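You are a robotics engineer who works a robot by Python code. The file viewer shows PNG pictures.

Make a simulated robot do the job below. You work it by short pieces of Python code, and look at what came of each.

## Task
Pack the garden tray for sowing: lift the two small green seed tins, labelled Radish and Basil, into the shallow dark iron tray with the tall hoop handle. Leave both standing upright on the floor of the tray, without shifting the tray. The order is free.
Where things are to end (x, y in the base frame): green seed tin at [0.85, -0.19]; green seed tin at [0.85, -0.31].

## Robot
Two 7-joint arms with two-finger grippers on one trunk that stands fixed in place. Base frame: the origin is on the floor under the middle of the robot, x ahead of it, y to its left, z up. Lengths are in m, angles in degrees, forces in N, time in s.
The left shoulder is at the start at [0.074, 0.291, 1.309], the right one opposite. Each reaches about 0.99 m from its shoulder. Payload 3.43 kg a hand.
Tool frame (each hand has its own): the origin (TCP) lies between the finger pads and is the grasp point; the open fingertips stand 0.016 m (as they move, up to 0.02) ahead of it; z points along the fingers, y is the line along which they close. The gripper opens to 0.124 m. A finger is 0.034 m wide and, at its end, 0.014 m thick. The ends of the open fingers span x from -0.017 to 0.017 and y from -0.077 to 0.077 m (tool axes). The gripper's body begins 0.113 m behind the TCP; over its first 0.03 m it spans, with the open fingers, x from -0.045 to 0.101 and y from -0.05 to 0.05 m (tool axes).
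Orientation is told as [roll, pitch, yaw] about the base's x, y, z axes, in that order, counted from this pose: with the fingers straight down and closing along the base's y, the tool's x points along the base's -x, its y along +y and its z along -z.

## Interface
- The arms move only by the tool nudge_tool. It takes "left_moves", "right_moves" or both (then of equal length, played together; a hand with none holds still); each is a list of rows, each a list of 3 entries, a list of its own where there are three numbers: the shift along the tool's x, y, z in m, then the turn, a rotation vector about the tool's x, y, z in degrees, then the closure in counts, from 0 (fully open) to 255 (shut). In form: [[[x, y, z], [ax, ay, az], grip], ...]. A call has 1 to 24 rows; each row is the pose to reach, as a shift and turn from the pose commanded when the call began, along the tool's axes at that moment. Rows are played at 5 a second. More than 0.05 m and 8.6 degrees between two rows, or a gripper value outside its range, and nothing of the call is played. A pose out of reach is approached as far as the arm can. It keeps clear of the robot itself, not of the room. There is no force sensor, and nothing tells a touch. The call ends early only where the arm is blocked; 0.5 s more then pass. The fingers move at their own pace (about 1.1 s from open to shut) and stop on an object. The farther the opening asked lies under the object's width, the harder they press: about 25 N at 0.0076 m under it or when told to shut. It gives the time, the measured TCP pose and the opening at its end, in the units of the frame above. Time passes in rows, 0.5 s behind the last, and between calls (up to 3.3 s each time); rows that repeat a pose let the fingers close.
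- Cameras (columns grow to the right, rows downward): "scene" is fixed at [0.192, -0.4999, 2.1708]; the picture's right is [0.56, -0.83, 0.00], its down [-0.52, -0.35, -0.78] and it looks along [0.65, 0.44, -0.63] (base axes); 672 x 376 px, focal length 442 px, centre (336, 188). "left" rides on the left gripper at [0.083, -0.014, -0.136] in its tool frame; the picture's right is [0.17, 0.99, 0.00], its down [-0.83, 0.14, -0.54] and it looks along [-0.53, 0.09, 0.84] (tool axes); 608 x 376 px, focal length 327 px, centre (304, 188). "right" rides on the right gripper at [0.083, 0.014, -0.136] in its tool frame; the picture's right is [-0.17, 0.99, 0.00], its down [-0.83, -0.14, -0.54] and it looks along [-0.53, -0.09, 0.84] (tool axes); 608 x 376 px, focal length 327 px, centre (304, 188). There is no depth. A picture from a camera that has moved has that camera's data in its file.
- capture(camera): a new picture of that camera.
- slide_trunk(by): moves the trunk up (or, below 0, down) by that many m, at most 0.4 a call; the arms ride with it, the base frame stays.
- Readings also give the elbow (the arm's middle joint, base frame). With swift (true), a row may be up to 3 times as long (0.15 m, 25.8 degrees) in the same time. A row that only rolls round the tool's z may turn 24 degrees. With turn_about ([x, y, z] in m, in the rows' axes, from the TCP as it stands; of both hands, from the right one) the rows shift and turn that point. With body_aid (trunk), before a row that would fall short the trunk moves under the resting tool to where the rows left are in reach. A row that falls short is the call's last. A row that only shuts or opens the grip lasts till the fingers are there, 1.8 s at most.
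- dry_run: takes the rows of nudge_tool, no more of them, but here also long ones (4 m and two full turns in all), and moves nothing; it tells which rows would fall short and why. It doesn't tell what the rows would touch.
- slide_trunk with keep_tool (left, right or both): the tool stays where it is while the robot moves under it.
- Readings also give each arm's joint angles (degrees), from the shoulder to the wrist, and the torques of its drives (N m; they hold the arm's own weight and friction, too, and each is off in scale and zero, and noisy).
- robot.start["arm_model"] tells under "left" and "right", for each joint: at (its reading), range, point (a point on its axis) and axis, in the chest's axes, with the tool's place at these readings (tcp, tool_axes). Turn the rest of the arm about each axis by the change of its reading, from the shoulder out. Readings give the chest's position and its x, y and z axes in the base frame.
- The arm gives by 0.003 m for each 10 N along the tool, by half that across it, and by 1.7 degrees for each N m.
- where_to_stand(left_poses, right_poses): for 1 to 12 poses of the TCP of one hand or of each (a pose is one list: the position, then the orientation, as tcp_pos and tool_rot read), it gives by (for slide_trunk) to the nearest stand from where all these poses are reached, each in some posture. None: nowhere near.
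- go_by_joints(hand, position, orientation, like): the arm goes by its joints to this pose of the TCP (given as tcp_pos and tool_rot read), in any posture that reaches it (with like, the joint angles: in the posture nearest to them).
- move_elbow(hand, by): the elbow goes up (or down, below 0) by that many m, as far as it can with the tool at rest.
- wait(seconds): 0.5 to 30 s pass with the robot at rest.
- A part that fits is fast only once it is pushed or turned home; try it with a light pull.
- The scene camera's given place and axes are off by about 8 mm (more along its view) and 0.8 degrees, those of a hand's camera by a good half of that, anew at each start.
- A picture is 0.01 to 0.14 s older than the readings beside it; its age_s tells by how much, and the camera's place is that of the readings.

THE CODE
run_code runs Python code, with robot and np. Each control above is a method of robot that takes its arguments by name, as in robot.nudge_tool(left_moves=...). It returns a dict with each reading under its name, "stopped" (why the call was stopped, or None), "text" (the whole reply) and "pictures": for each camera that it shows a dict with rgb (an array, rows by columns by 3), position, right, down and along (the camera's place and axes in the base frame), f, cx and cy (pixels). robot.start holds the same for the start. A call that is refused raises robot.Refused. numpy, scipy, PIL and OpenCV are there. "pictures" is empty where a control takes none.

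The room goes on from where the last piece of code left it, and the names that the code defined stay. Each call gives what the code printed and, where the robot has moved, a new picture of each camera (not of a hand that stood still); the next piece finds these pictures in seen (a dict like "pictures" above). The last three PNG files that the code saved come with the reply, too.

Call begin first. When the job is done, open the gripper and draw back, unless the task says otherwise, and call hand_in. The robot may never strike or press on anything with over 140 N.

Request:
begin()

```text
The code runs in /workdir/runs/start0.
time_s: 0.0
left_tcp_pos: [0.596, 0.2921, 1.2748]
left_tool_rot: [-0.1, 0.0, -0.1]
left_grip_width: 0.124
left_joint angles: [165.5, 21.8, -129.4, 80.1, -83.6, 46.5, 134.7]
left_joint torques: [18.6, -3.33, 4.59, -4.19, 0.13, 0.14, -0.01]
left_elbow: [0.3277, 0.4101, 1.5731]
right_tcp_pos: [0.439, -0.2923, 1.3234]
right_tool_rot: [0.0, 0.1, 0.0]
right_grip_width: 0.1241
right_joint angles: [5.1, 146.7, 54.2, 110.7, -81.7, 53.1, 152.9]
right_joint torques: [13.37, 5.19, 6.74, -7.6, -0.05, 0.0, 0.19]
right_elbow: [0.2148, -0.4794, 1.6149]
trunk travel left (down, up): [-0.464, 0.127]
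chest position: [0.0552, 0.0007, 1.3169]
chest axes: [[0.8958, 0.0, -0.4444], [0.0, 1.0, 0.0], [0.4444, 0.0, 0.8958]]
at 0 s; pictures: scene, right, left
```

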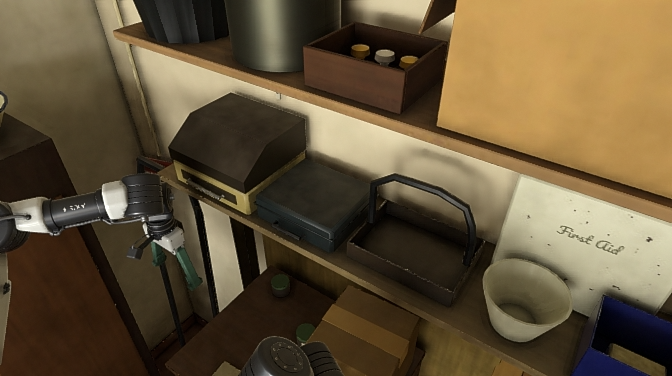

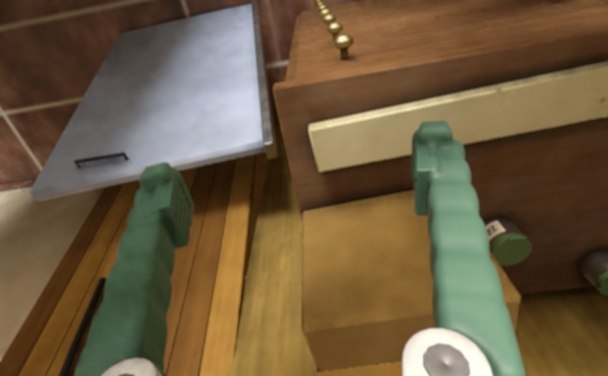

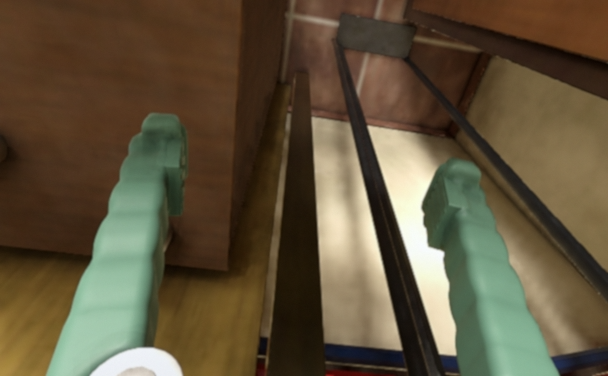

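```python
import numpy as np, cv2, json, os
from PIL import Image
print(robot.start.keys())
for k,v in robot.start.items():
    if k not in ('pictures','text'): print(k, v)
for c,p in robot.start['pictures'].items():
    print(c, {k:v for k,v in p.items() if k!='rgb'})
def save(name, rgb, s=2, crop=None, gamma=1.0):
    im=np.asarray(rgb)
    if crop: im=im[crop[1]:crop[3],crop[0]:crop[2]]
    im=(255*(im/255.)**gamma).astype(np.uint8)
    im=cv2.resize(im,None,fx=s,fy=s,interpolation=cv2.INTER_CUBIC)
    Image.fromarray(im).save(name)
P=robot.start['pictures']
save('s.png',P['scene']['rgb'],2.5,gamma=0.7)
save('s2.png',P['scene']['rgb'],5,crop=(230,130,530,376),gamma=0.6)
save('r.png',P['right']['rgb'],2.5,gamma=0.7)
```

```text
dict_keys(['stopped', 'text', 'time_s', 'left_tcp_pos', 'left_tool_rot', 'left_grip_width', 'left_joint angles', 'left_joint torques', 'left_elbow', 'right_tcp_pos', 'right_tool_rot', 'right_grip_width', 'right_joint angles', 'right_joint torques', 'right_elbow', 'trunk travel left (down, up)', 'chest position', 'chest axes', 'pictures', 'arm_model'])
stopped None
time_s 0.0
left_tcp_pos [0.596, 0.2921, 1.2748]
left_tool_rot [-0.1, 0.0, -0.1]
left_grip_width 0.124
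left_joint angles [165.5, 21.8, -129.4, 80.1, -83.6, 46.5, 134.7]
left_joint torques [18.6, -3.33, 4.59, -4.19, 0.13, 0.14, -0.01]
left_elbow [0.3277, 0.4101, 1.5731]
right_tcp_pos [0.439, -0.2923, 1.3234]
right_tool_rot [0.0, 0.1, 0.0]
right_grip_width 0.1241
right_joint angles [5.1, 146.7, 54.2, 110.7, -81.7, 53.1, 152.9]
right_joint torques [13.37, 5.19, 6.74, -7.6, -0.05, 0.0, 0.19]
right_elbow [0.2148, -0.4794, 1.6149]
trunk travel left (down, up) [-0.464, 0.127]
chest position [0.0552, 0.0007, 1.3169]
chest axes [[0.8958, 0.0, -0.4444], [0.0, 1.0, 0.0], [0.4444, 0.0, 0.8958]]
arm_model {'left': {'at': [165.54, 21.77, -129.44, 80.13, -83.65, 46.52, 134.73], 'range': [[-66.0, 170.0], [-23.0, 147.0], [-147.0, 147.0], [2.0, 144.0], [-84.0, 84.0], [-115.0, 115.0], [-172.0, 172.0]], 'point': [[0.02, 0.216, 0.0], [0.02, 0.291, 0.0], [0.0468, 0.3338, 0.1038], [0.1313, 0.4106, 0.3498], [0.3318, 0.2495, 0.4522], [0.3931, 0.2909, 0.421], [0.4176, 0.2909, 0.3717]], 'axis': [[0.0, -1.0, 0.0], [-0.9683, 0.0, 0.2497], [-0.2319, -0.3709, -0.8993], [0.689, 0.59, -0.421], [-0.1108, -0.4883, -0.8656], [-0.6356, 0.7044, -0.316], [-0.4453, -0.0002, 0.8954]], 'slides': [False, False, False, False, False, False, False], 'tcp': [0.5022, 0.2909, 0.2016], 'tool_axes': [[-0.8954, 0.0009, -0.4453], [0.0007, 1.0, 0.0006], [0.4453, 0.0002, -0.8954]]}, 'right': {'at': [5.07, 146.68, 54.17, 110.73, -81.7, 53.09, 152.87], 'range': [[-66.0, 170.0], [-23.0, 147.0], [-147.0, 147.0], [2.0, 144.0], [-84.0, 84.0], [-115.0, 115.0], [-172.0, 172.0]], 'point': [[0.02, -0.2161, 0.0], [0.02, -0.291, 0.0], [0.0115, -0.3544, 0.0961], [0.009, -0.4806, 0.3362], [0.16, -0.2617, 0.4132], [0.2326, -0.291, 0.3954], [0.257, -0.291, 0.3461]], 'axis': [[0.0, -1.0, 0.0], [-0.9961, 0.0, -0.0884], [-0.0739, -0.5493, 0.8323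], [-0.836, 0.4891, 0.2487], [0.1234, -0.274, 0.9538], [0.4084, 0.89, 0.2028], [0.4445, 0.0002, -0.8958]], 'slides': [False, False, False, False, False, False, False], 'tcp': [0.3415, -0.291, 0.1759], 'tool_axes': [[-0.8958, 0.0, -0.4445], [-0.0001, 1.0, 0.0002], [0.4445, 0.0002, -0.8958]]}}
scene {'position': array([ 0.192 , -0.4999,  2.1708]), 'right': array([ 0.5592, -0.829 ,  0.    ]), 'down': array([-0.5199, -0.3507, -0.779 ]), 'along': array([ 0.6458,  0.4356, -0.6271]), 'f': 441.7, 'cx': 336.0, 'cy': 188.0, 'age_s': 0.033}
right {'position': array([ 0.3551, -0.2771,  1.4596]), 'right': array([ 1.640e-01,  9.865e-01, -3.000e-04]), 'down': array([ 0.8306, -0.1378,  0.5395]), 'along': array([ 0.5322, -0.0887, -0.842 ]), 'f': 327.0, 'cx': 304.0, 'cy': 188.0, 'age_s': 0.046}
left {'position': array([0.5117, 0.2765, 1.4111]), 'right': array([-1.646e-01,  9.863e-01, -6.000e-04]), 'down': array([0.8299, 0.1389, 0.5404]), 'along': array([ 0.5331,  0.0884, -0.8414]), 'f': 327.0, 'cx': 304.0, 'cy': 188.0, 'age_s': 0.031}
at 0 s; pictures: s.png, s2.png, r.png
```

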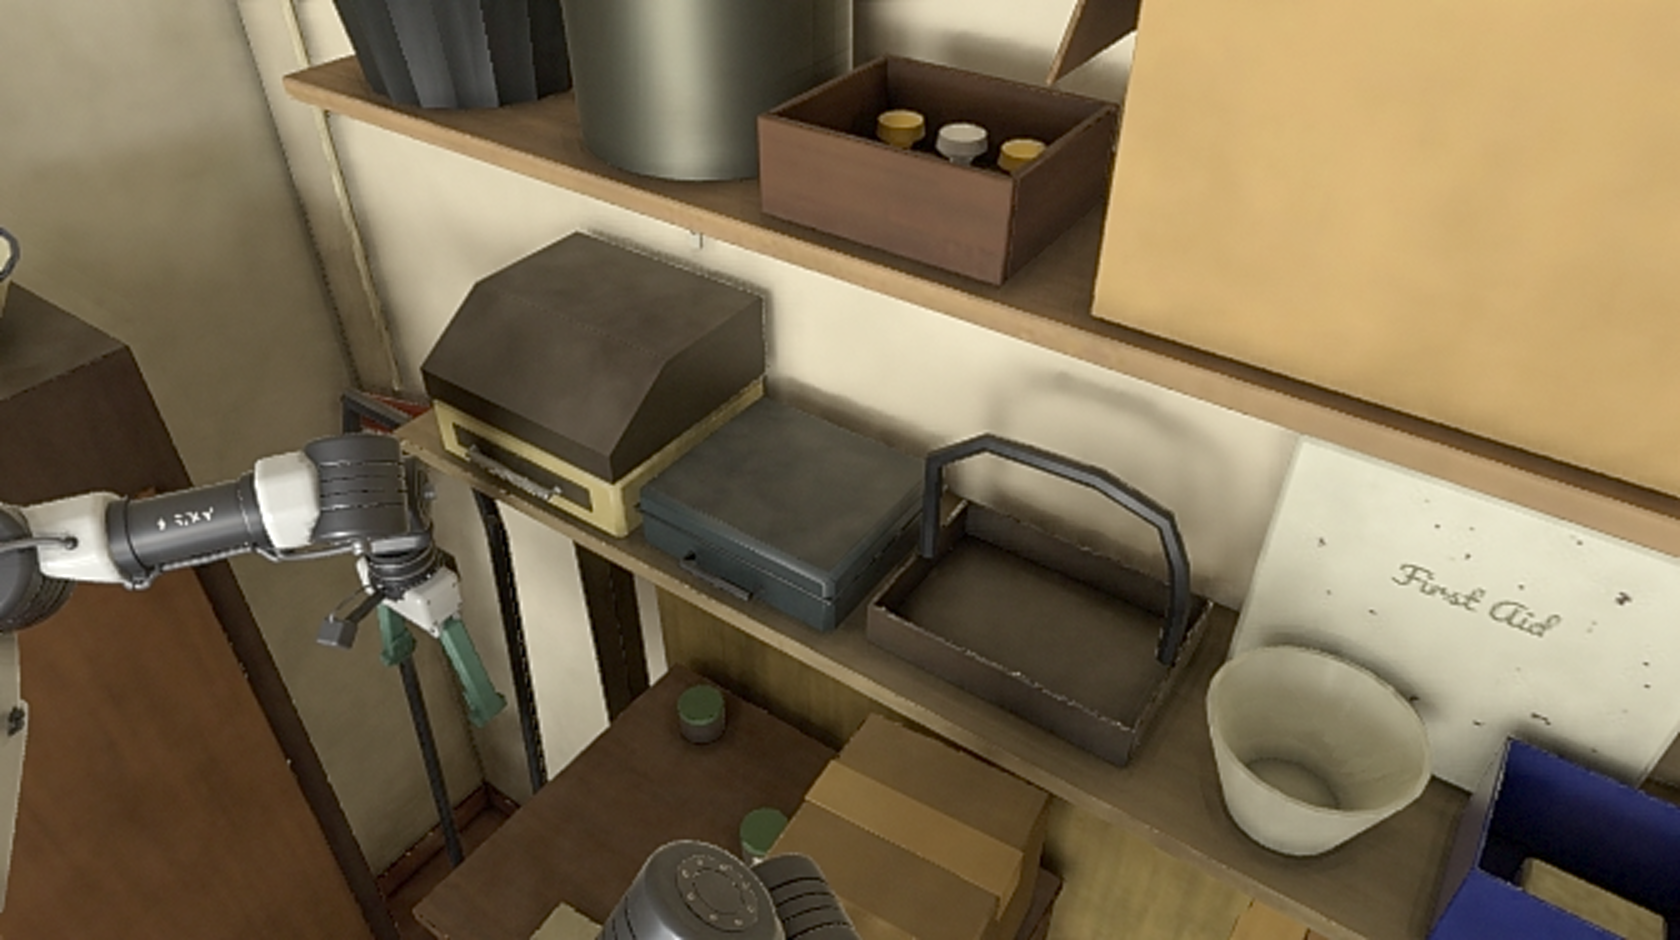

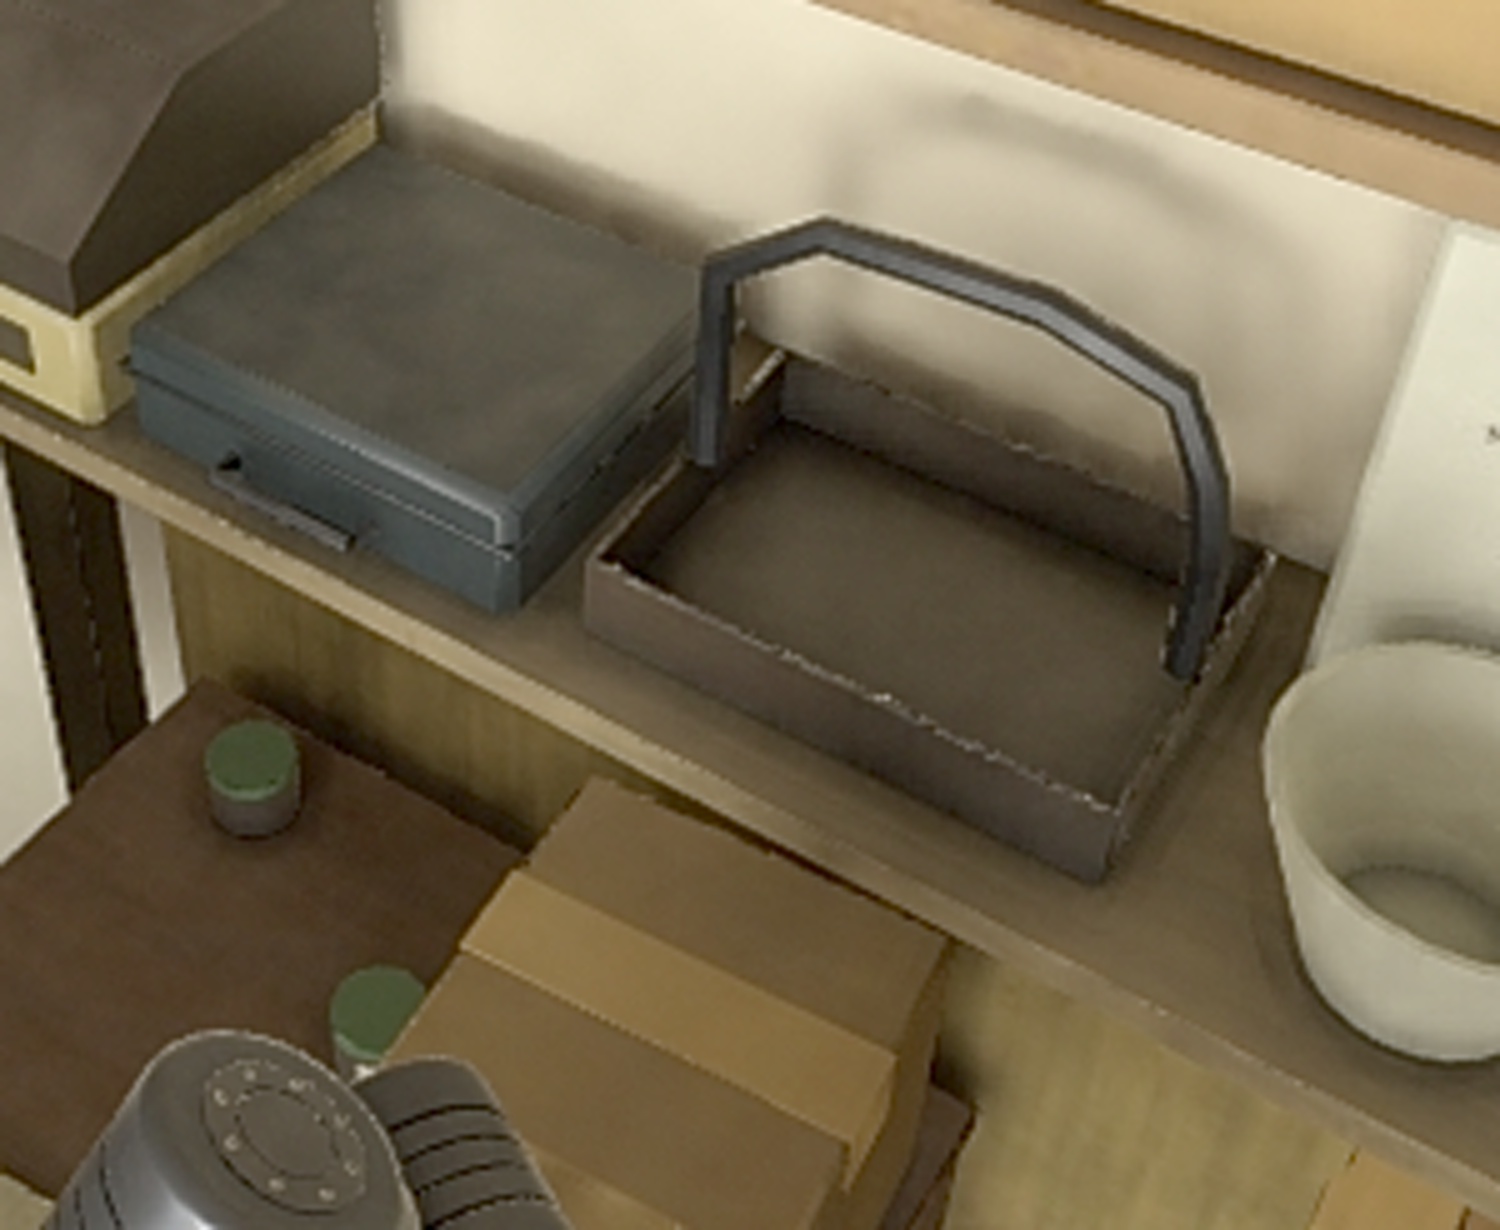

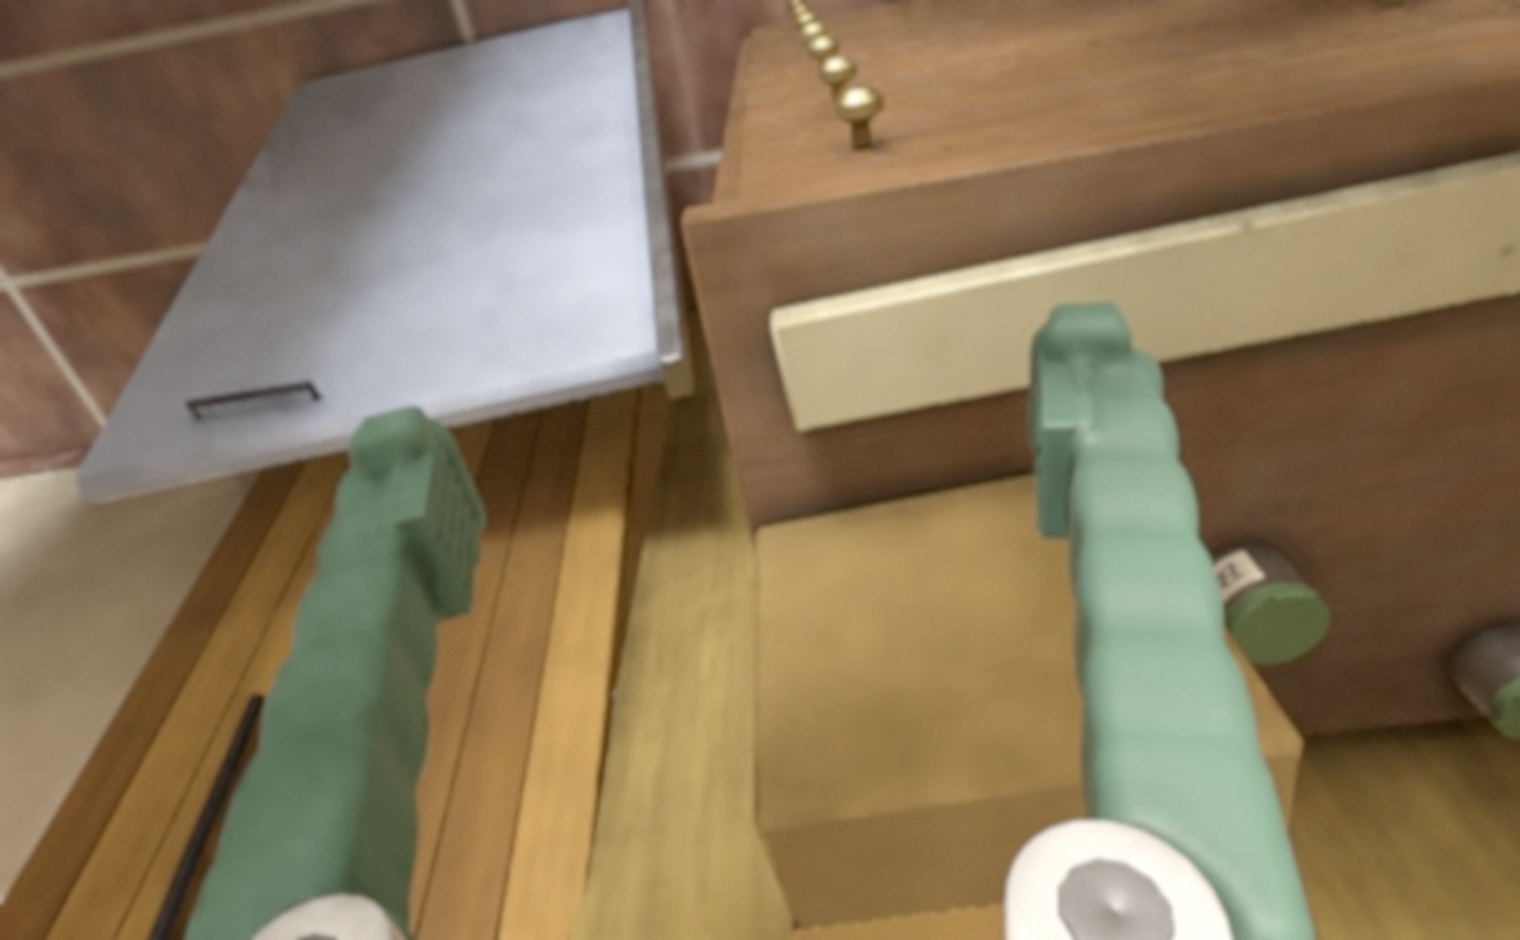

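```python
from scipy.spatial.transform import Rotation as Rot
np.set_printoptions(precision=4,suppress=True,linewidth=160)
def ray(p,u,v):
    d=np.array(p['along'])+np.array(p['right'])*(u-p['cx'])/p['f']+np.array(p['down'])*(v-p['cy'])/p['f']
    return np.array(p['position']),d/np.linalg.norm(d)
def tri(*obs):
    A=np.zeros((3,3));b=np.zeros(3);rs=[]
    for p,u,v in obs:
        o,d=ray(p,u,v);M=np.eye(3)-np.outer(d,d);A+=M;b+=M@o;rs.append((o,M))
    x=np.linalg.solve(A,b)
    return x,[round(float(np.linalg.norm(M@(x-o))),4) for o,M in rs]
def hit(p,u,v,ax,val):
    o,d=ray(p,u,v);return o+d*(val-o[ax])/d[ax]
def proj(p,X):
    d=np.array(X)-np.array(p['position']);z=d@np.array(p['along'])
    return np.array([p['cx']+p['f']*(d@np.array(p['right']))/z,p['cy']+p['f']*(d@np.array(p['down']))/z])
S0=P['scene'];R0=P['right'];L0=P['left']
print('tinA',tri((S0,306,332.5),(R0,511,249)))
print('tinB',tri((S0,280.5,282),(R0,611,283)))
def c2(x,y): return 230+x/5,130+y/5
print('tray centre', hit(S0,*c2(920,610),0,0.85))
for z in (1.05,1.1,1.15,1.2,1.25):
    print(z,[hit(S0,*c2(*q),2,z) for q in [(590,630),(1100,880),(785,425)]])
print('cab corner',tri((S0,415/2.5,912/2.5),(L0,236,100)))
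print('cab corner back',tri((S0,675/2.5,665/2.5),(L0,228,270)))
print('box corner',tri((S0,*c2(460,945)),(R0,521,297)))
```

```text
tinA (array([ 0.7084, -0.052 ,  1.1289]), [0.0024, 0.0024])
tinB (array([0.8049, 0.1115, 1.1267]), [0.0014, 0.0014])
tray centre [ 0.85   -0.2655  1.4432]
1.05 [array([1.0636, 0.0389, 1.05  ]), array([ 1.0659, -0.3282,  1.05  ]), array([1.3192, 0.0291, 1.05  ])]
1.1 [array([1.0247, 0.0148, 1.1   ]), array([ 1.0269, -0.3359,  1.1   ]), array([1.2689, 0.0055, 1.1   ])]
1.15 [array([ 0.9859, -0.0092,  1.15  ]), array([ 0.9879, -0.3435,  1.15  ]), array([ 1.2187, -0.0181,  1.15  ])]
1.2 [array([ 0.947 , -0.0332,  1.2   ]), array([ 0.949 , -0.3512,  1.2   ]), array([ 1.1684, -0.0417,  1.2   ])]
1.25 [array([ 0.9081, -0.0573,  1.25  ]), array([ 0.91  , -0.3588,  1.25  ]), array([ 1.1181, -0.0653,  1.25  ])]
cab corner (array([0.5288, 0.2225, 1.1092]), [0.084, 0.084])
cab corner back (array([0.8776, 0.2229, 1.07  ]), [0.008, 0.008])
box corner (array([ 0.7289, -0.0794,  1.1915]), [0.0125, 0.0125])
at 0 s; pictures: none, as the robot has not moved
```

```python
for z in (1.38,1.40,1.42,1.44,1.46):
    print(z,'tray',[hit(S0,*c2(*q),2,z)[:2] for q in [(590,630),(1100,880),(785,425)]], 'shelf edge',[hit(S0,*c2(*q),2,z)[:2] for q in [(0,415),(1500,1170)]],'wall',hit(S0,*c2(1330,565),2,z)[:2])
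for nm,q in dict(hl0=(705,462),hl1=(715,275),ht1=(825,232),ht2=(1045,303),hr1=(1182,385),hr2=(1212,520),hr0=(1182,675)).items():
    print(nm,hit(S0,*c2(*q),0,0.85),hit(S0,*c2(*q),0,0.87))
for nm,q in dict(a=(590,560),b=(1118,808),a0=(590,630),b0=(1100,880)).items():
    print(nm,hit(S0,*c2(*q),0,0.77))
for x in (0.7,0.73,0.76,0.8):
    print('upper shelf',x,hit(S0,115,31,0,x),hit(S0,672,222,0,x), 'lower', hit(S0,160,173,0,x))
save('l.png',P['left']['rgb'],2.5,gamma=0.7)
```

```text
1.38 tray [array([ 0.807 , -0.1198]), array([ 0.8086, -0.3788]), array([ 0.9873, -0.1267])] shelf edge [array([0.7601, 0.2243]), array([ 0.7692, -0.5575])] wall [ 1.0478 -0.3998]
1.4 tray [array([ 0.7914, -0.1294]), array([ 0.793 , -0.3818]), array([ 0.9672, -0.1361])] shelf edge [array([0.7457, 0.206 ]), array([ 0.7546, -0.556 ])] wall [ 1.0262 -0.4024]
1.42 tray [array([ 0.7759, -0.139 ]), array([ 0.7774, -0.3849]), array([ 0.9471, -0.1455])] shelf edge [array([0.7314, 0.1877]), array([ 0.74  , -0.5546])] wall [ 1.0045 -0.4049]
1.44 tray [array([ 0.7603, -0.1486]), array([ 0.7618, -0.3879]), array([ 0.927, -0.155])] shelf edge [array([0.717 , 0.1694]), array([ 0.7254, -0.5531])] wall [ 0.9829 -0.4074]
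1.46 tray [array([ 0.7448, -0.1582]), array([ 0.7462, -0.391 ]), array([ 0.9069, -0.1644])] shelf edge [array([0.7026, 0.1511]), array([ 0.7108, -0.5516])] wall [ 0.9612 -0.4099]
hl0 [ 0.85   -0.1529  1.4742] [ 0.87   -0.1423  1.453 ]
hl1 [ 0.85   -0.1516  1.5831] [ 0.87   -0.141   1.5652]
ht1 [ 0.85   -0.2005  1.6271] [ 0.87   -0.1914  1.6106]
ht2 [ 0.85   -0.2955  1.6332] [ 0.87   -0.2892  1.6168]
hr1 [ 0.85   -0.3532  1.6195] [ 0.87   -0.3488  1.6028]
hr2 [ 0.85   -0.3767  1.5611] [ 0.87   -0.373   1.5426]
hr0 [ 0.85   -0.3814  1.4738] [ 0.87   -0.3778  1.4527]
a [ 0.77   -0.1417  1.472 ]
b [ 0.77  -0.386  1.475]
a0 [ 0.77   -0.1426  1.4276]
b0 [ 0.77   -0.3863  1.4295]
upper shelf 0.7 [0.7    0.3994 1.8478] [ 0.7    -0.6093  1.8323] lower [0.7    0.3968 1.4783]
upper shelf 0.73 [0.73   0.4525 1.8287] [ 0.73   -0.6157  1.8123] lower [0.73   0.4498 1.4374]
upper shelf 0.76 [0.76   0.5056 1.8097] [ 0.76   -0.6222  1.7923] lower [0.76   0.5028 1.3965]
upper shelf 0.8 [0.8    0.5764 1.7842] [ 0.8    -0.6308  1.7657] lower [0.8    0.5734 1.342 ]
at 0 s; pictures: l.png
```

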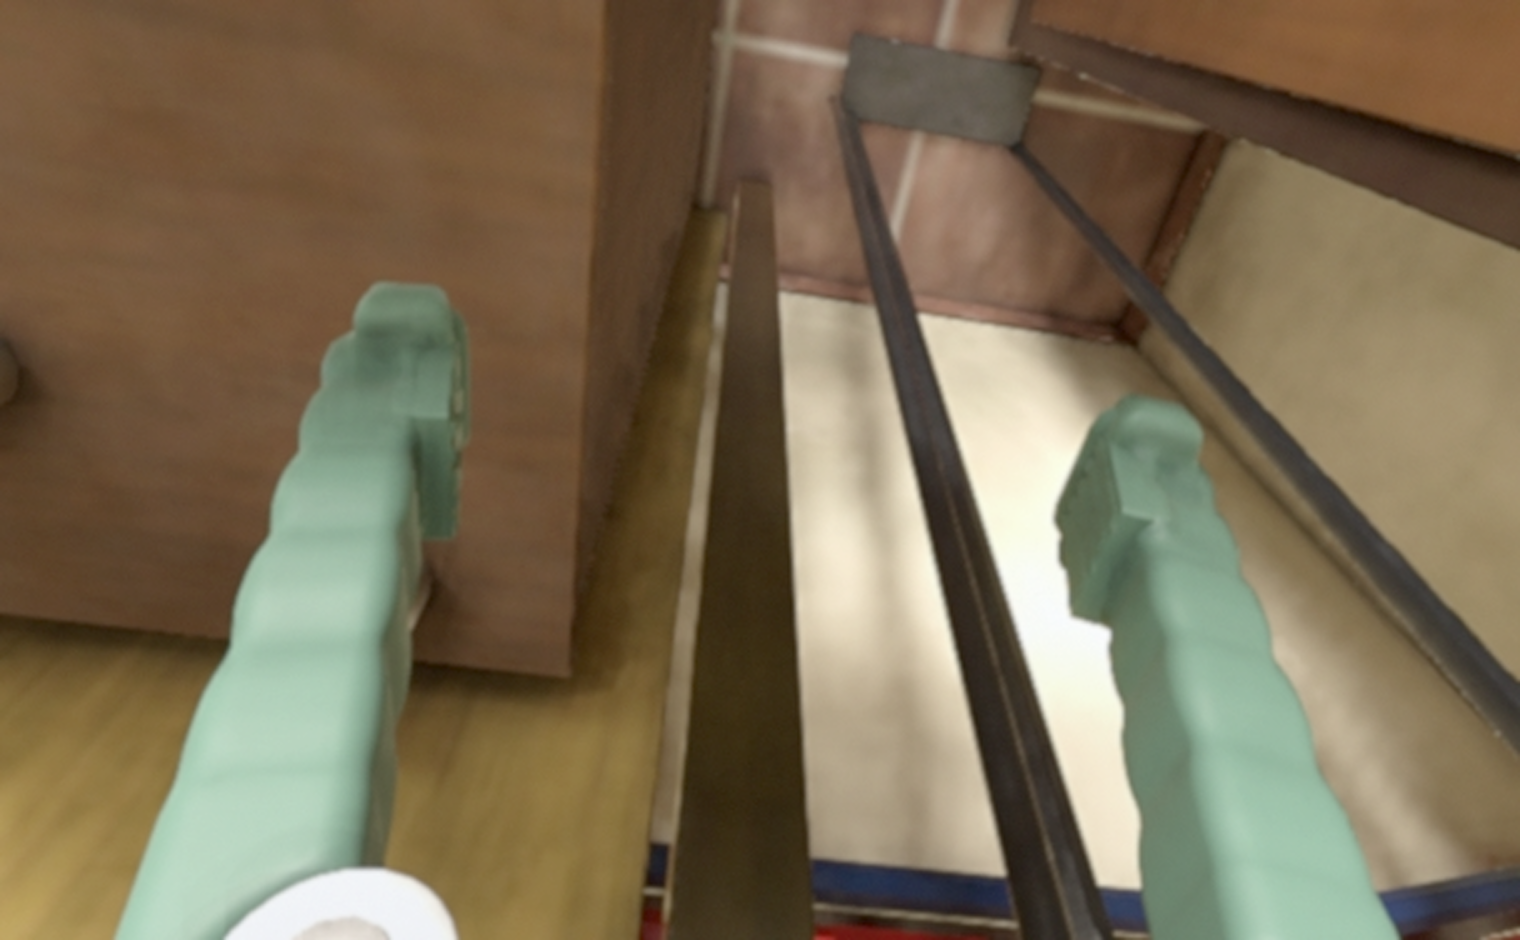

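```python
R00=np.diag([-1.,1,-1])
def rpy2R(r): return Rot.from_euler('xyz',r,degrees=True).as_matrix()@R00
def R2rpy(R): return Rot.from_matrix(R@R00.T).as_euler('xyz',degrees=True)
ST=dict(robot.start); GRIP={'left':0,'right':0}
PIC=[]
def upd(r):
    for k,v in r.items():
        if k not in('pictures',): ST[k]=v
    return r
def pose(h): return np.array(ST[h+'_tcp_pos']),rpy2R(ST[h+'_tool_rot'])
def show(h):
    print(h,ST[h+'_tcp_pos'],ST[h+'_tool_rot'],'w',ST[h+'_grip_width'],'q',ST[h+'_joint angles'],'elb',ST[h+'_elbow'],'tq',ST[h+'_joint torques'],'stopped',ST.get('stopped'),'t',ST['time_s'])
def mkrows(h,p1,R1,grip=None,step=0.03,astep=6,start=None,ease=True):
    p0,Ra=pose(h) if start is None else start
    g=GRIP[h] if grip is None else grip
    dp=Ra.T@(np.array(p1)-p0); rv=Rot.from_matrix(Ra.T@R1).as_rotvec(degrees=True)
    n=max(1,int(np.ceil(max(np.linalg.norm(dp)/step,np.linalg.norm(rv)/astep))))
    ts=np.arange(1,n+1)/n
    if ease and n>=3:
        w=np.array([0.5]+[1]*(n-1)+[0.5]); ts=np.cumsum(w)/w.sum()
    return [[(dp*t).tolist(),(rv*t).tolist(),int(g)] for t in ts]
def move(h,p1,R1=None,grip=None,step=0.03,astep=6,**kw):
    if R1 is None: R1=pose(h)[1]
    elif np.shape(R1)==(3,): R1=rpy2R(R1)
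    if grip is not None: GRIP[h]=grip
    for it in range(6):
        rows=mkrows(h,p1,R1,None,step,astep)
        r=upd(robot.nudge_tool(**{h+'_moves':rows[:24]},**kw))
        if r['stopped']: print('STOPPED',r['stopped']);break
        if len(rows)<=24: break
    show(h); return r
def dry(h,p1,R1):
    if np.shape(R1)==(3,): R1=rpy2R(R1)
    rows=mkrows(h,p1,R1,None,0.04,8,ease=False)
    if len(rows)>24: rows=mkrows(h,p1,R1,None,0.08,16,ease=False)
    r=robot.dry_run(**{h+'_moves':rows}); print(r['text']); return r
r=dry('left',[0.50,0.10,1.30],[0,0,0])
print(r.keys())
```

```text
every row is in reach
dict_keys(['stopped', 'text', 'every row is in reach', 'pictures'])
at 0 s; pictures: scene
```

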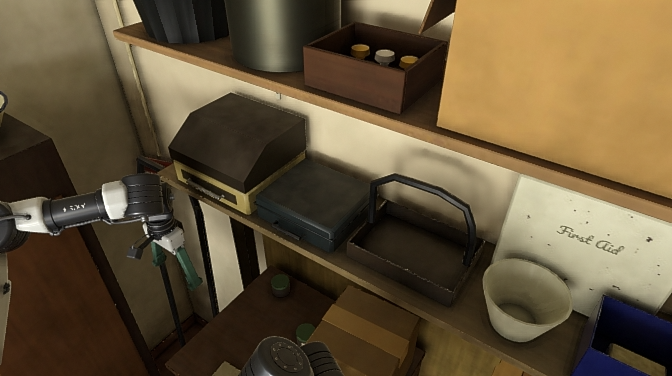

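```python
r=move('left',[0.54,0.06,1.29],[0,0,0])
print(r['text']); print(r['pictures'].keys())
```

```text
left [0.5389, 0.0573, 1.2892] [0.0, 0.1, 0.0] w 0.124 q [166.6, 1.6, -116.8, 80.6, -76.6, 53.2, 163.0] elb [0.3325, 0.2735, 1.5909] tq [17.01, 7.45, 4.46, -4.77, 0.15, 0.1, 0.0] stopped None t 2.3
time_s: 2.3
left_tcp_pos: [0.5389, 0.0573, 1.2892]
left_tool_rot: [0.0, 0.1, 0.0]
left_grip_width: 0.124
left_joint angles: [166.6, 1.6, -116.8, 80.6, -76.6, 53.2, 163.0]
left_joint torques: [17.01, 7.45, 4.46, -4.77, 0.15, 0.1, 0.0]
left_elbow: [0.3325, 0.2735, 1.5909]
right_tcp_pos: [0.4394, -0.292, 1.3234]
right_tool_rot: [0.0, 0.1, 0.0]
right_grip_width: 0.1241
right_joint angles: [5.2, 146.7, 54.2, 110.7, -81.8, 53.2, 152.8]
right_joint torques: [13.11, 4.86, 6.52, -8.01, -0.02, -0.04, 0.22]
right_elbow: [0.2144, -0.476, 1.6127]
left joints allow a turn about the tool's z of: [340.0, -10.0]
trunk travel left (down, up): [-0.464, 0.127]
chest position: [0.0558, -0.0007, 1.3178]
chest axes: [[0.8953, -0.0001, -0.4454], [0.0, 1.0, -0.0003], [0.4454, 0.0002, 0.8953]]
dict_keys([])
at 2 s; pictures: scene, left
```

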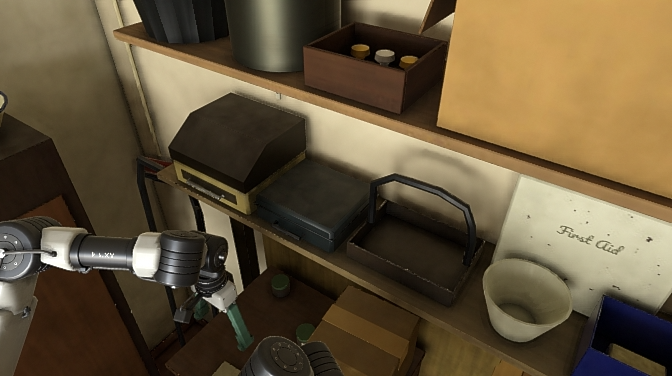

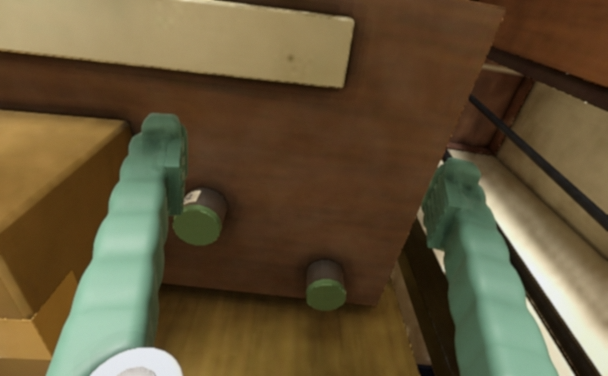

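```python
L1=seen['left'];S1=seen['scene']
print({k:v for k,v in L1.items() if k!='rgb'})
save('l.png',L1['rgb'],2.5,gamma=0.7)
save('l2.png',L1['rgb'],6,crop=(150,160,380,330),gamma=0.7)
print('tinA',tri((S0,306,332.5),(R0,511,249),(L1,197,225.5)))
print('tinB',tri((S0,280.5,282),(L1,326,295.5)))
print('cab back corner',tri((S0,675/2.5,665/2.5),(L0,228,270),(L1,376,306)),tri((L0,228,270),(L1,376,306)))
print('cab front corner',tri((S0,415/2.5,912/2.5),(L1,504,9)))
```

```text
{'position': array([0.4558, 0.0436, 1.4239]), 'right': array([-0.1649,  0.9864,  0.0011]), 'down': array([0.8304, 0.1381, 0.5398]), 'along': array([ 0.5323,  0.0899, -0.8418]), 'f': 327.0, 'cx': 304.0, 'cy': 188.0, 'age_s': 0.027}
tinA (array([ 0.7198, -0.0436,  1.1164]), [0.0059, 0.0022, 0.0041])
tinB (array([0.8184, 0.1301, 1.1128]), [0.0087, 0.0087])
cab back corner (array([0.8735, 0.225 , 1.0781]), [0.0125, 0.0045, 0.0085]) (array([0.8671, 0.2282, 1.0894]), [0.0001, 0.0001])
cab front corner (array([0.4512, 0.2285, 1.0696]), [0.0071, 0.0071])
at 2 s; pictures: l.png, l2.png
```

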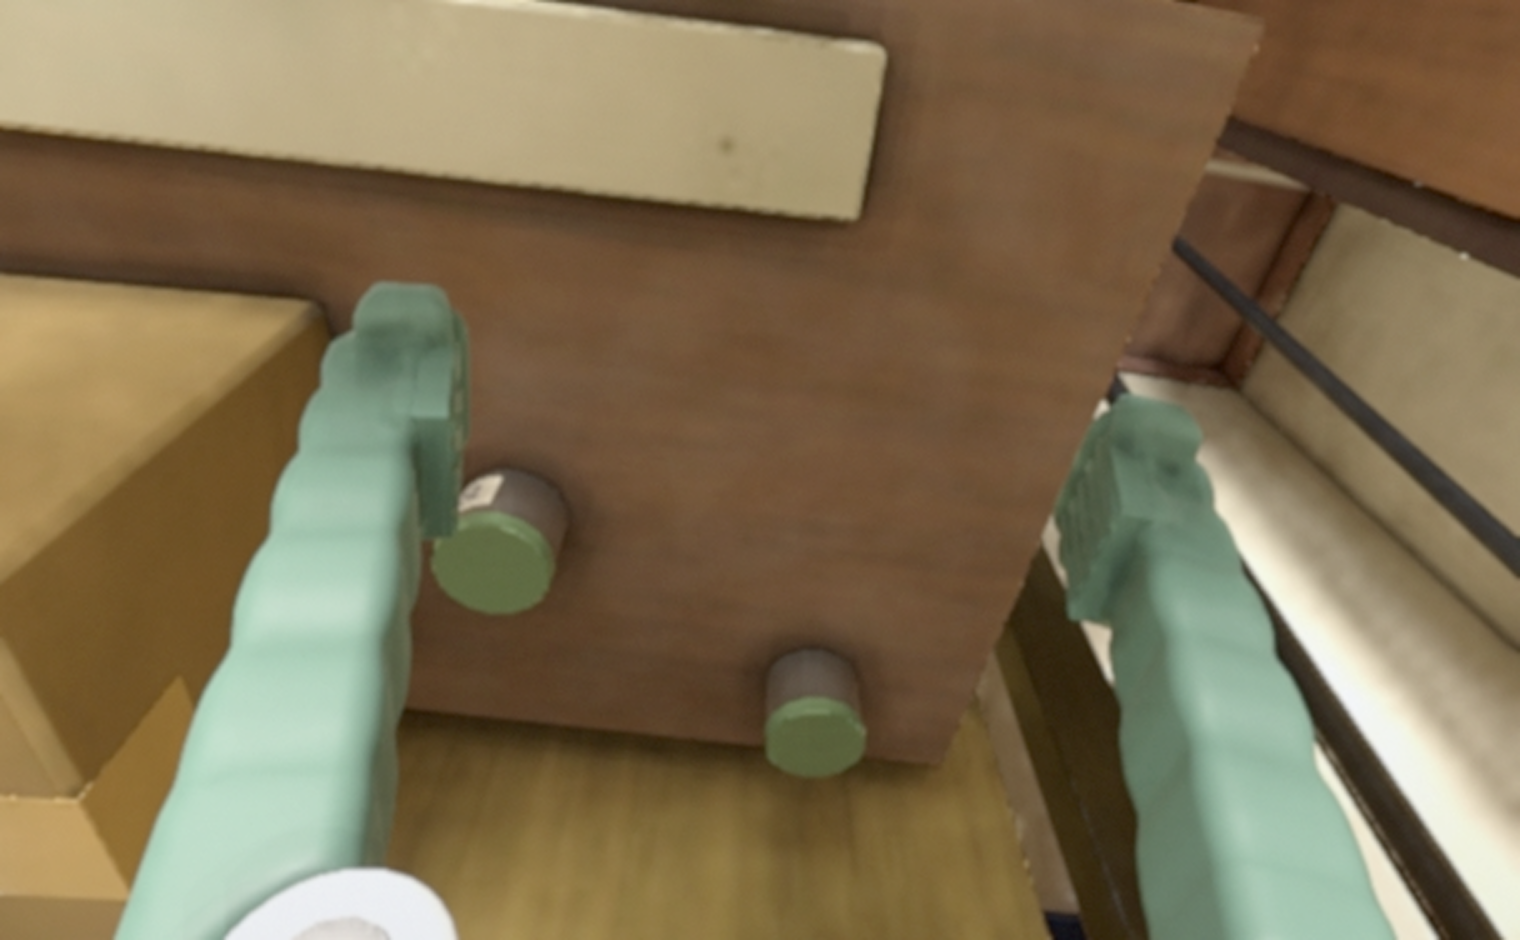

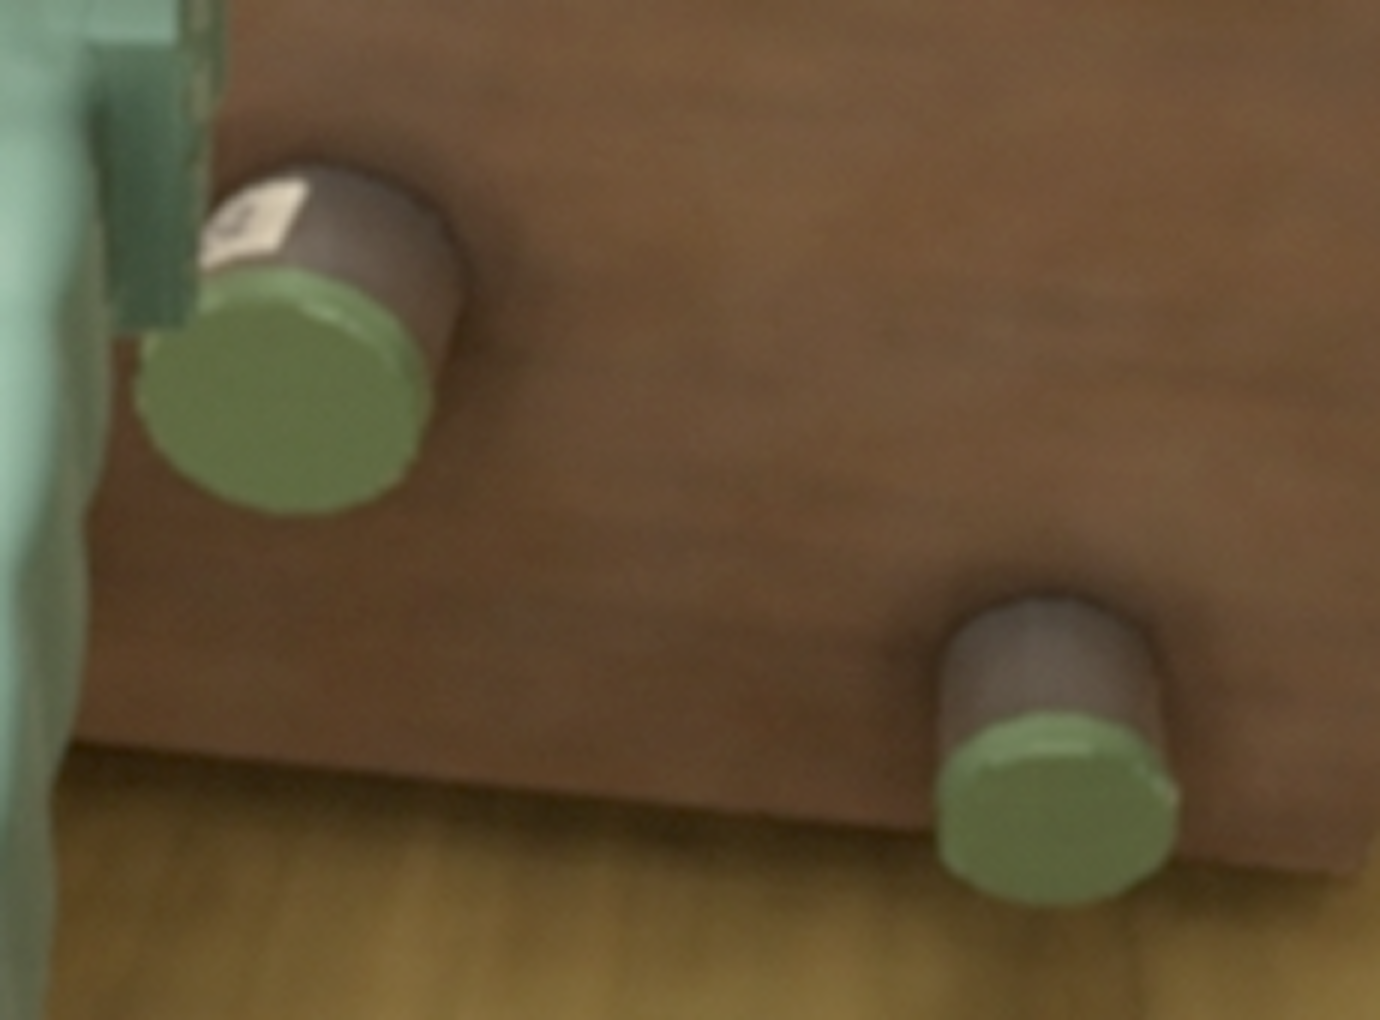

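```python
r=move('left',[0.52,-0.04,1.31],[0,0,0])
L2=robot.capture(camera='left')['pictures']['left']
save('l.png',L2['rgb'],2.5,gamma=0.7)
```

```text
left [0.5297, 0.0139, 1.2988] [-0.1, 0.0, 0.0] w 0.124 q [167.7, -4.4, -116.5, 75.6, -76.6, 56.7, 164.3] elb [0.3196, 0.2317, 1.5977] tq [15.71, 9.61, 4.08, -5.2, 0.21, 0.03, 0.07] stopped None t 3.4
at 3 s; pictures: scene, left, l.png
```

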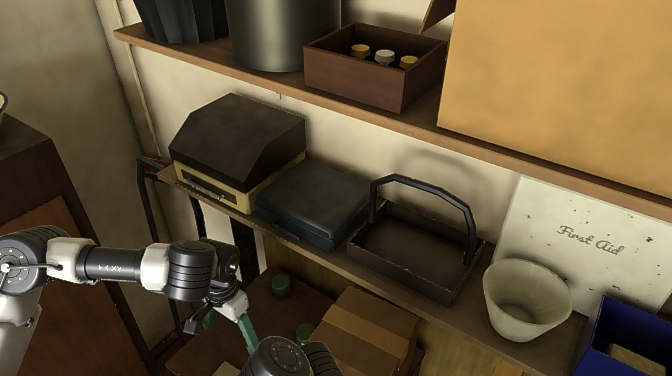

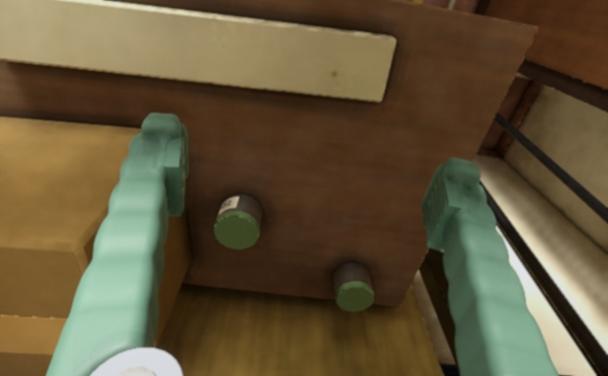

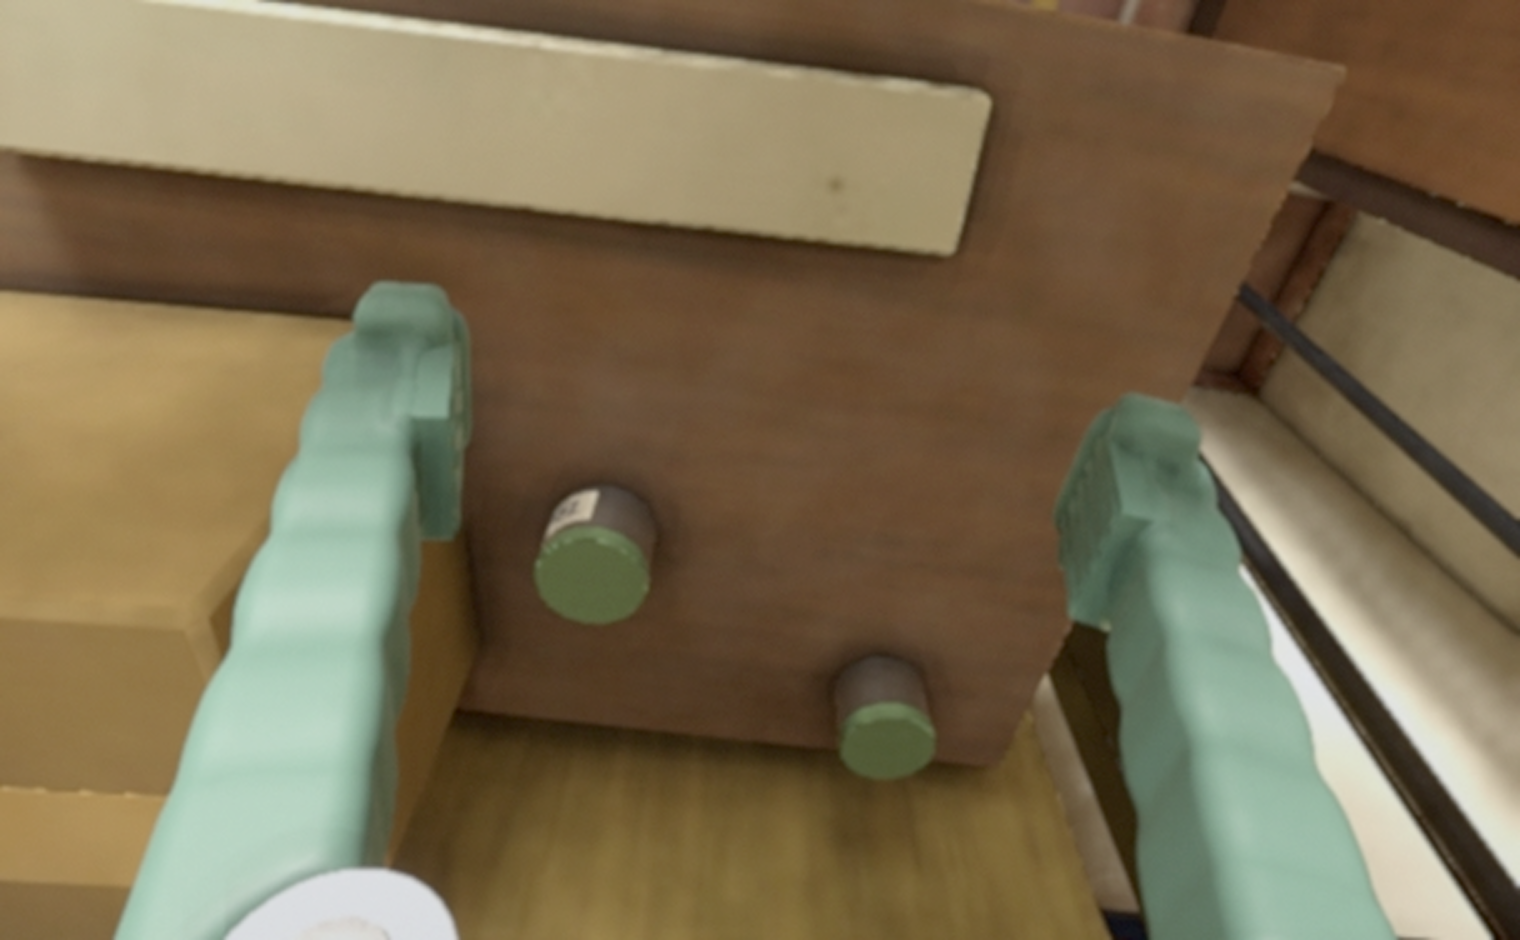

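```python
print(r['text'])
print('tinA',tri((R0,511,249),(L1,197,225.5),(L2,236.8,232)))
print('tinA LL',tri((L1,197,225.5),(L2,236.8,232)))
print('tinB LL',tri((L1,326,295.5),(L2,355,298.3)))
print('spot',tri((L1,726/2.5,146/2.5),(L2,835/2.5,185/2.5)))
print('plank c',tri((L1,858/2.5,220/2.5),(L2,955/2.5,255/2.5)))
print('cab front corner',tri((L1,1261/2.5,22/2.5),(L2,1345/2.5,68/2.5)))
print('cab back corner',tri((L0,228,270),(L1,376,306),(L2,1000/2.5,767/2.5)))
for z in (1.06,1.07,1.08):
    print(z,'box front-left bottom',hit(L1,330/2.5,305/2.5,2,z),'box rear-left bottom',hit(L2,480/2.5,640/2.5,2,z),hit(L2,466/2.5,545/2.5,2,z), 'R box fr bottom',hit(R0,755/2.5,525/2.5,2,z))
print('box top fl', hit(L2,200/2.5,622/2.5,1,-0.13),hit(L2,200/2.5,622/2.5,1,-0.12))
print('tape corner',tri((L1,80/2.5,797/2.5),(S0,*c2(460,945))))
```

```text
time_s: 3.4
left_tcp_pos: [0.5297, 0.0139, 1.2988]
left_tool_rot: [-0.1, 0.0, 0.0]
left_grip_width: 0.124
left_joint angles: [167.7, -4.4, -116.5, 75.6, -76.6, 56.7, 164.3]
left_joint torques: [15.71, 9.61, 4.08, -5.2, 0.21, 0.03, 0.07]
left_elbow: [0.3196, 0.2317, 1.5977]
left hand out of reach, approached as far as the arm can: row 3 (row 3: the arm would meet the robot's body; short by 0.017 m and 0.0 degrees)
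right_tcp_pos: [0.4396, -0.29, 1.3243]
right_tool_rot: [0.0, 0.1, 0.0]
right_grip_width: 0.1241
right_joint angles: [5.1, 146.7, 54.2, 110.7, -81.7, 53.1, 152.9]
right_joint torques: [14.05, 4.94, 6.86, -7.72, -0.01, 0.02, 0.1]
right_elbow: [0.2128, -0.4817, 1.6159]
left joints allow a turn about the tool's z of: [0.0, -10.0]
trunk travel left (down, up): [-0.464, 0.127]
chest position: [0.056, 0.0001, 1.3164]
chest axes: [[0.8958, -0.0003, -0.4445], [0.0, 1.0, -0.0005], [0.4445, 0.0004, 0.8958]]
tinA (array([ 0.723 , -0.0411,  1.1176]), [0.0022, 0.0005, 0.0019])
tinA LL (array([ 0.7198, -0.0403,  1.123 ]), [0.0008, 0.0008])
tinB LL (array([0.8137, 0.1343, 1.1257]), [0.0009, 0.0009])
spot (array([0.5208, 0.0419, 1.0943]), [0.0006, 0.0006])
plank c (array([0.5393, 0.0974, 1.0979]), [0.0002, 0.0002])
cab front corner (array([0.4477, 0.2279, 1.0858]), [0.001, 0.001])
cab back corner (array([0.8666, 0.2282, 1.0899]), [0.0001, 0.0003, 0.0003])
1.06 box front-left bottom [ 0.6285 -0.1311  1.06  ] box rear-left bottom [ 0.8377 -0.1153  1.06  ] [ 0.762 -0.122  1.06 ] R box fr bottom [ 0.6463 -0.3287  1.06  ]
1.07 box front-left bottom [ 0.6237 -0.1263  1.07  ] box rear-left bottom [ 0.8272 -0.1123  1.07  ] [ 0.7535 -0.1188  1.07  ] R box fr bottom [ 0.639  -0.3274  1.07  ]
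1.08 box front-left bottom [ 0.619  -0.1215  1.08  ] box rear-left bottom [ 0.8168 -0.1093  1.08  ] [ 0.7451 -0.1156  1.08  ] R box fr bottom [ 0.6317 -0.3261  1.08  ]
box top fl [ 0.6276 -0.13    1.2666] [ 0.6133 -0.12    1.2798]
tape corner (array([ 0.6938, -0.1211,  1.2704]), [0.0046, 0.0046])
at 3 s; pictures: none, as the robot has not moved
```

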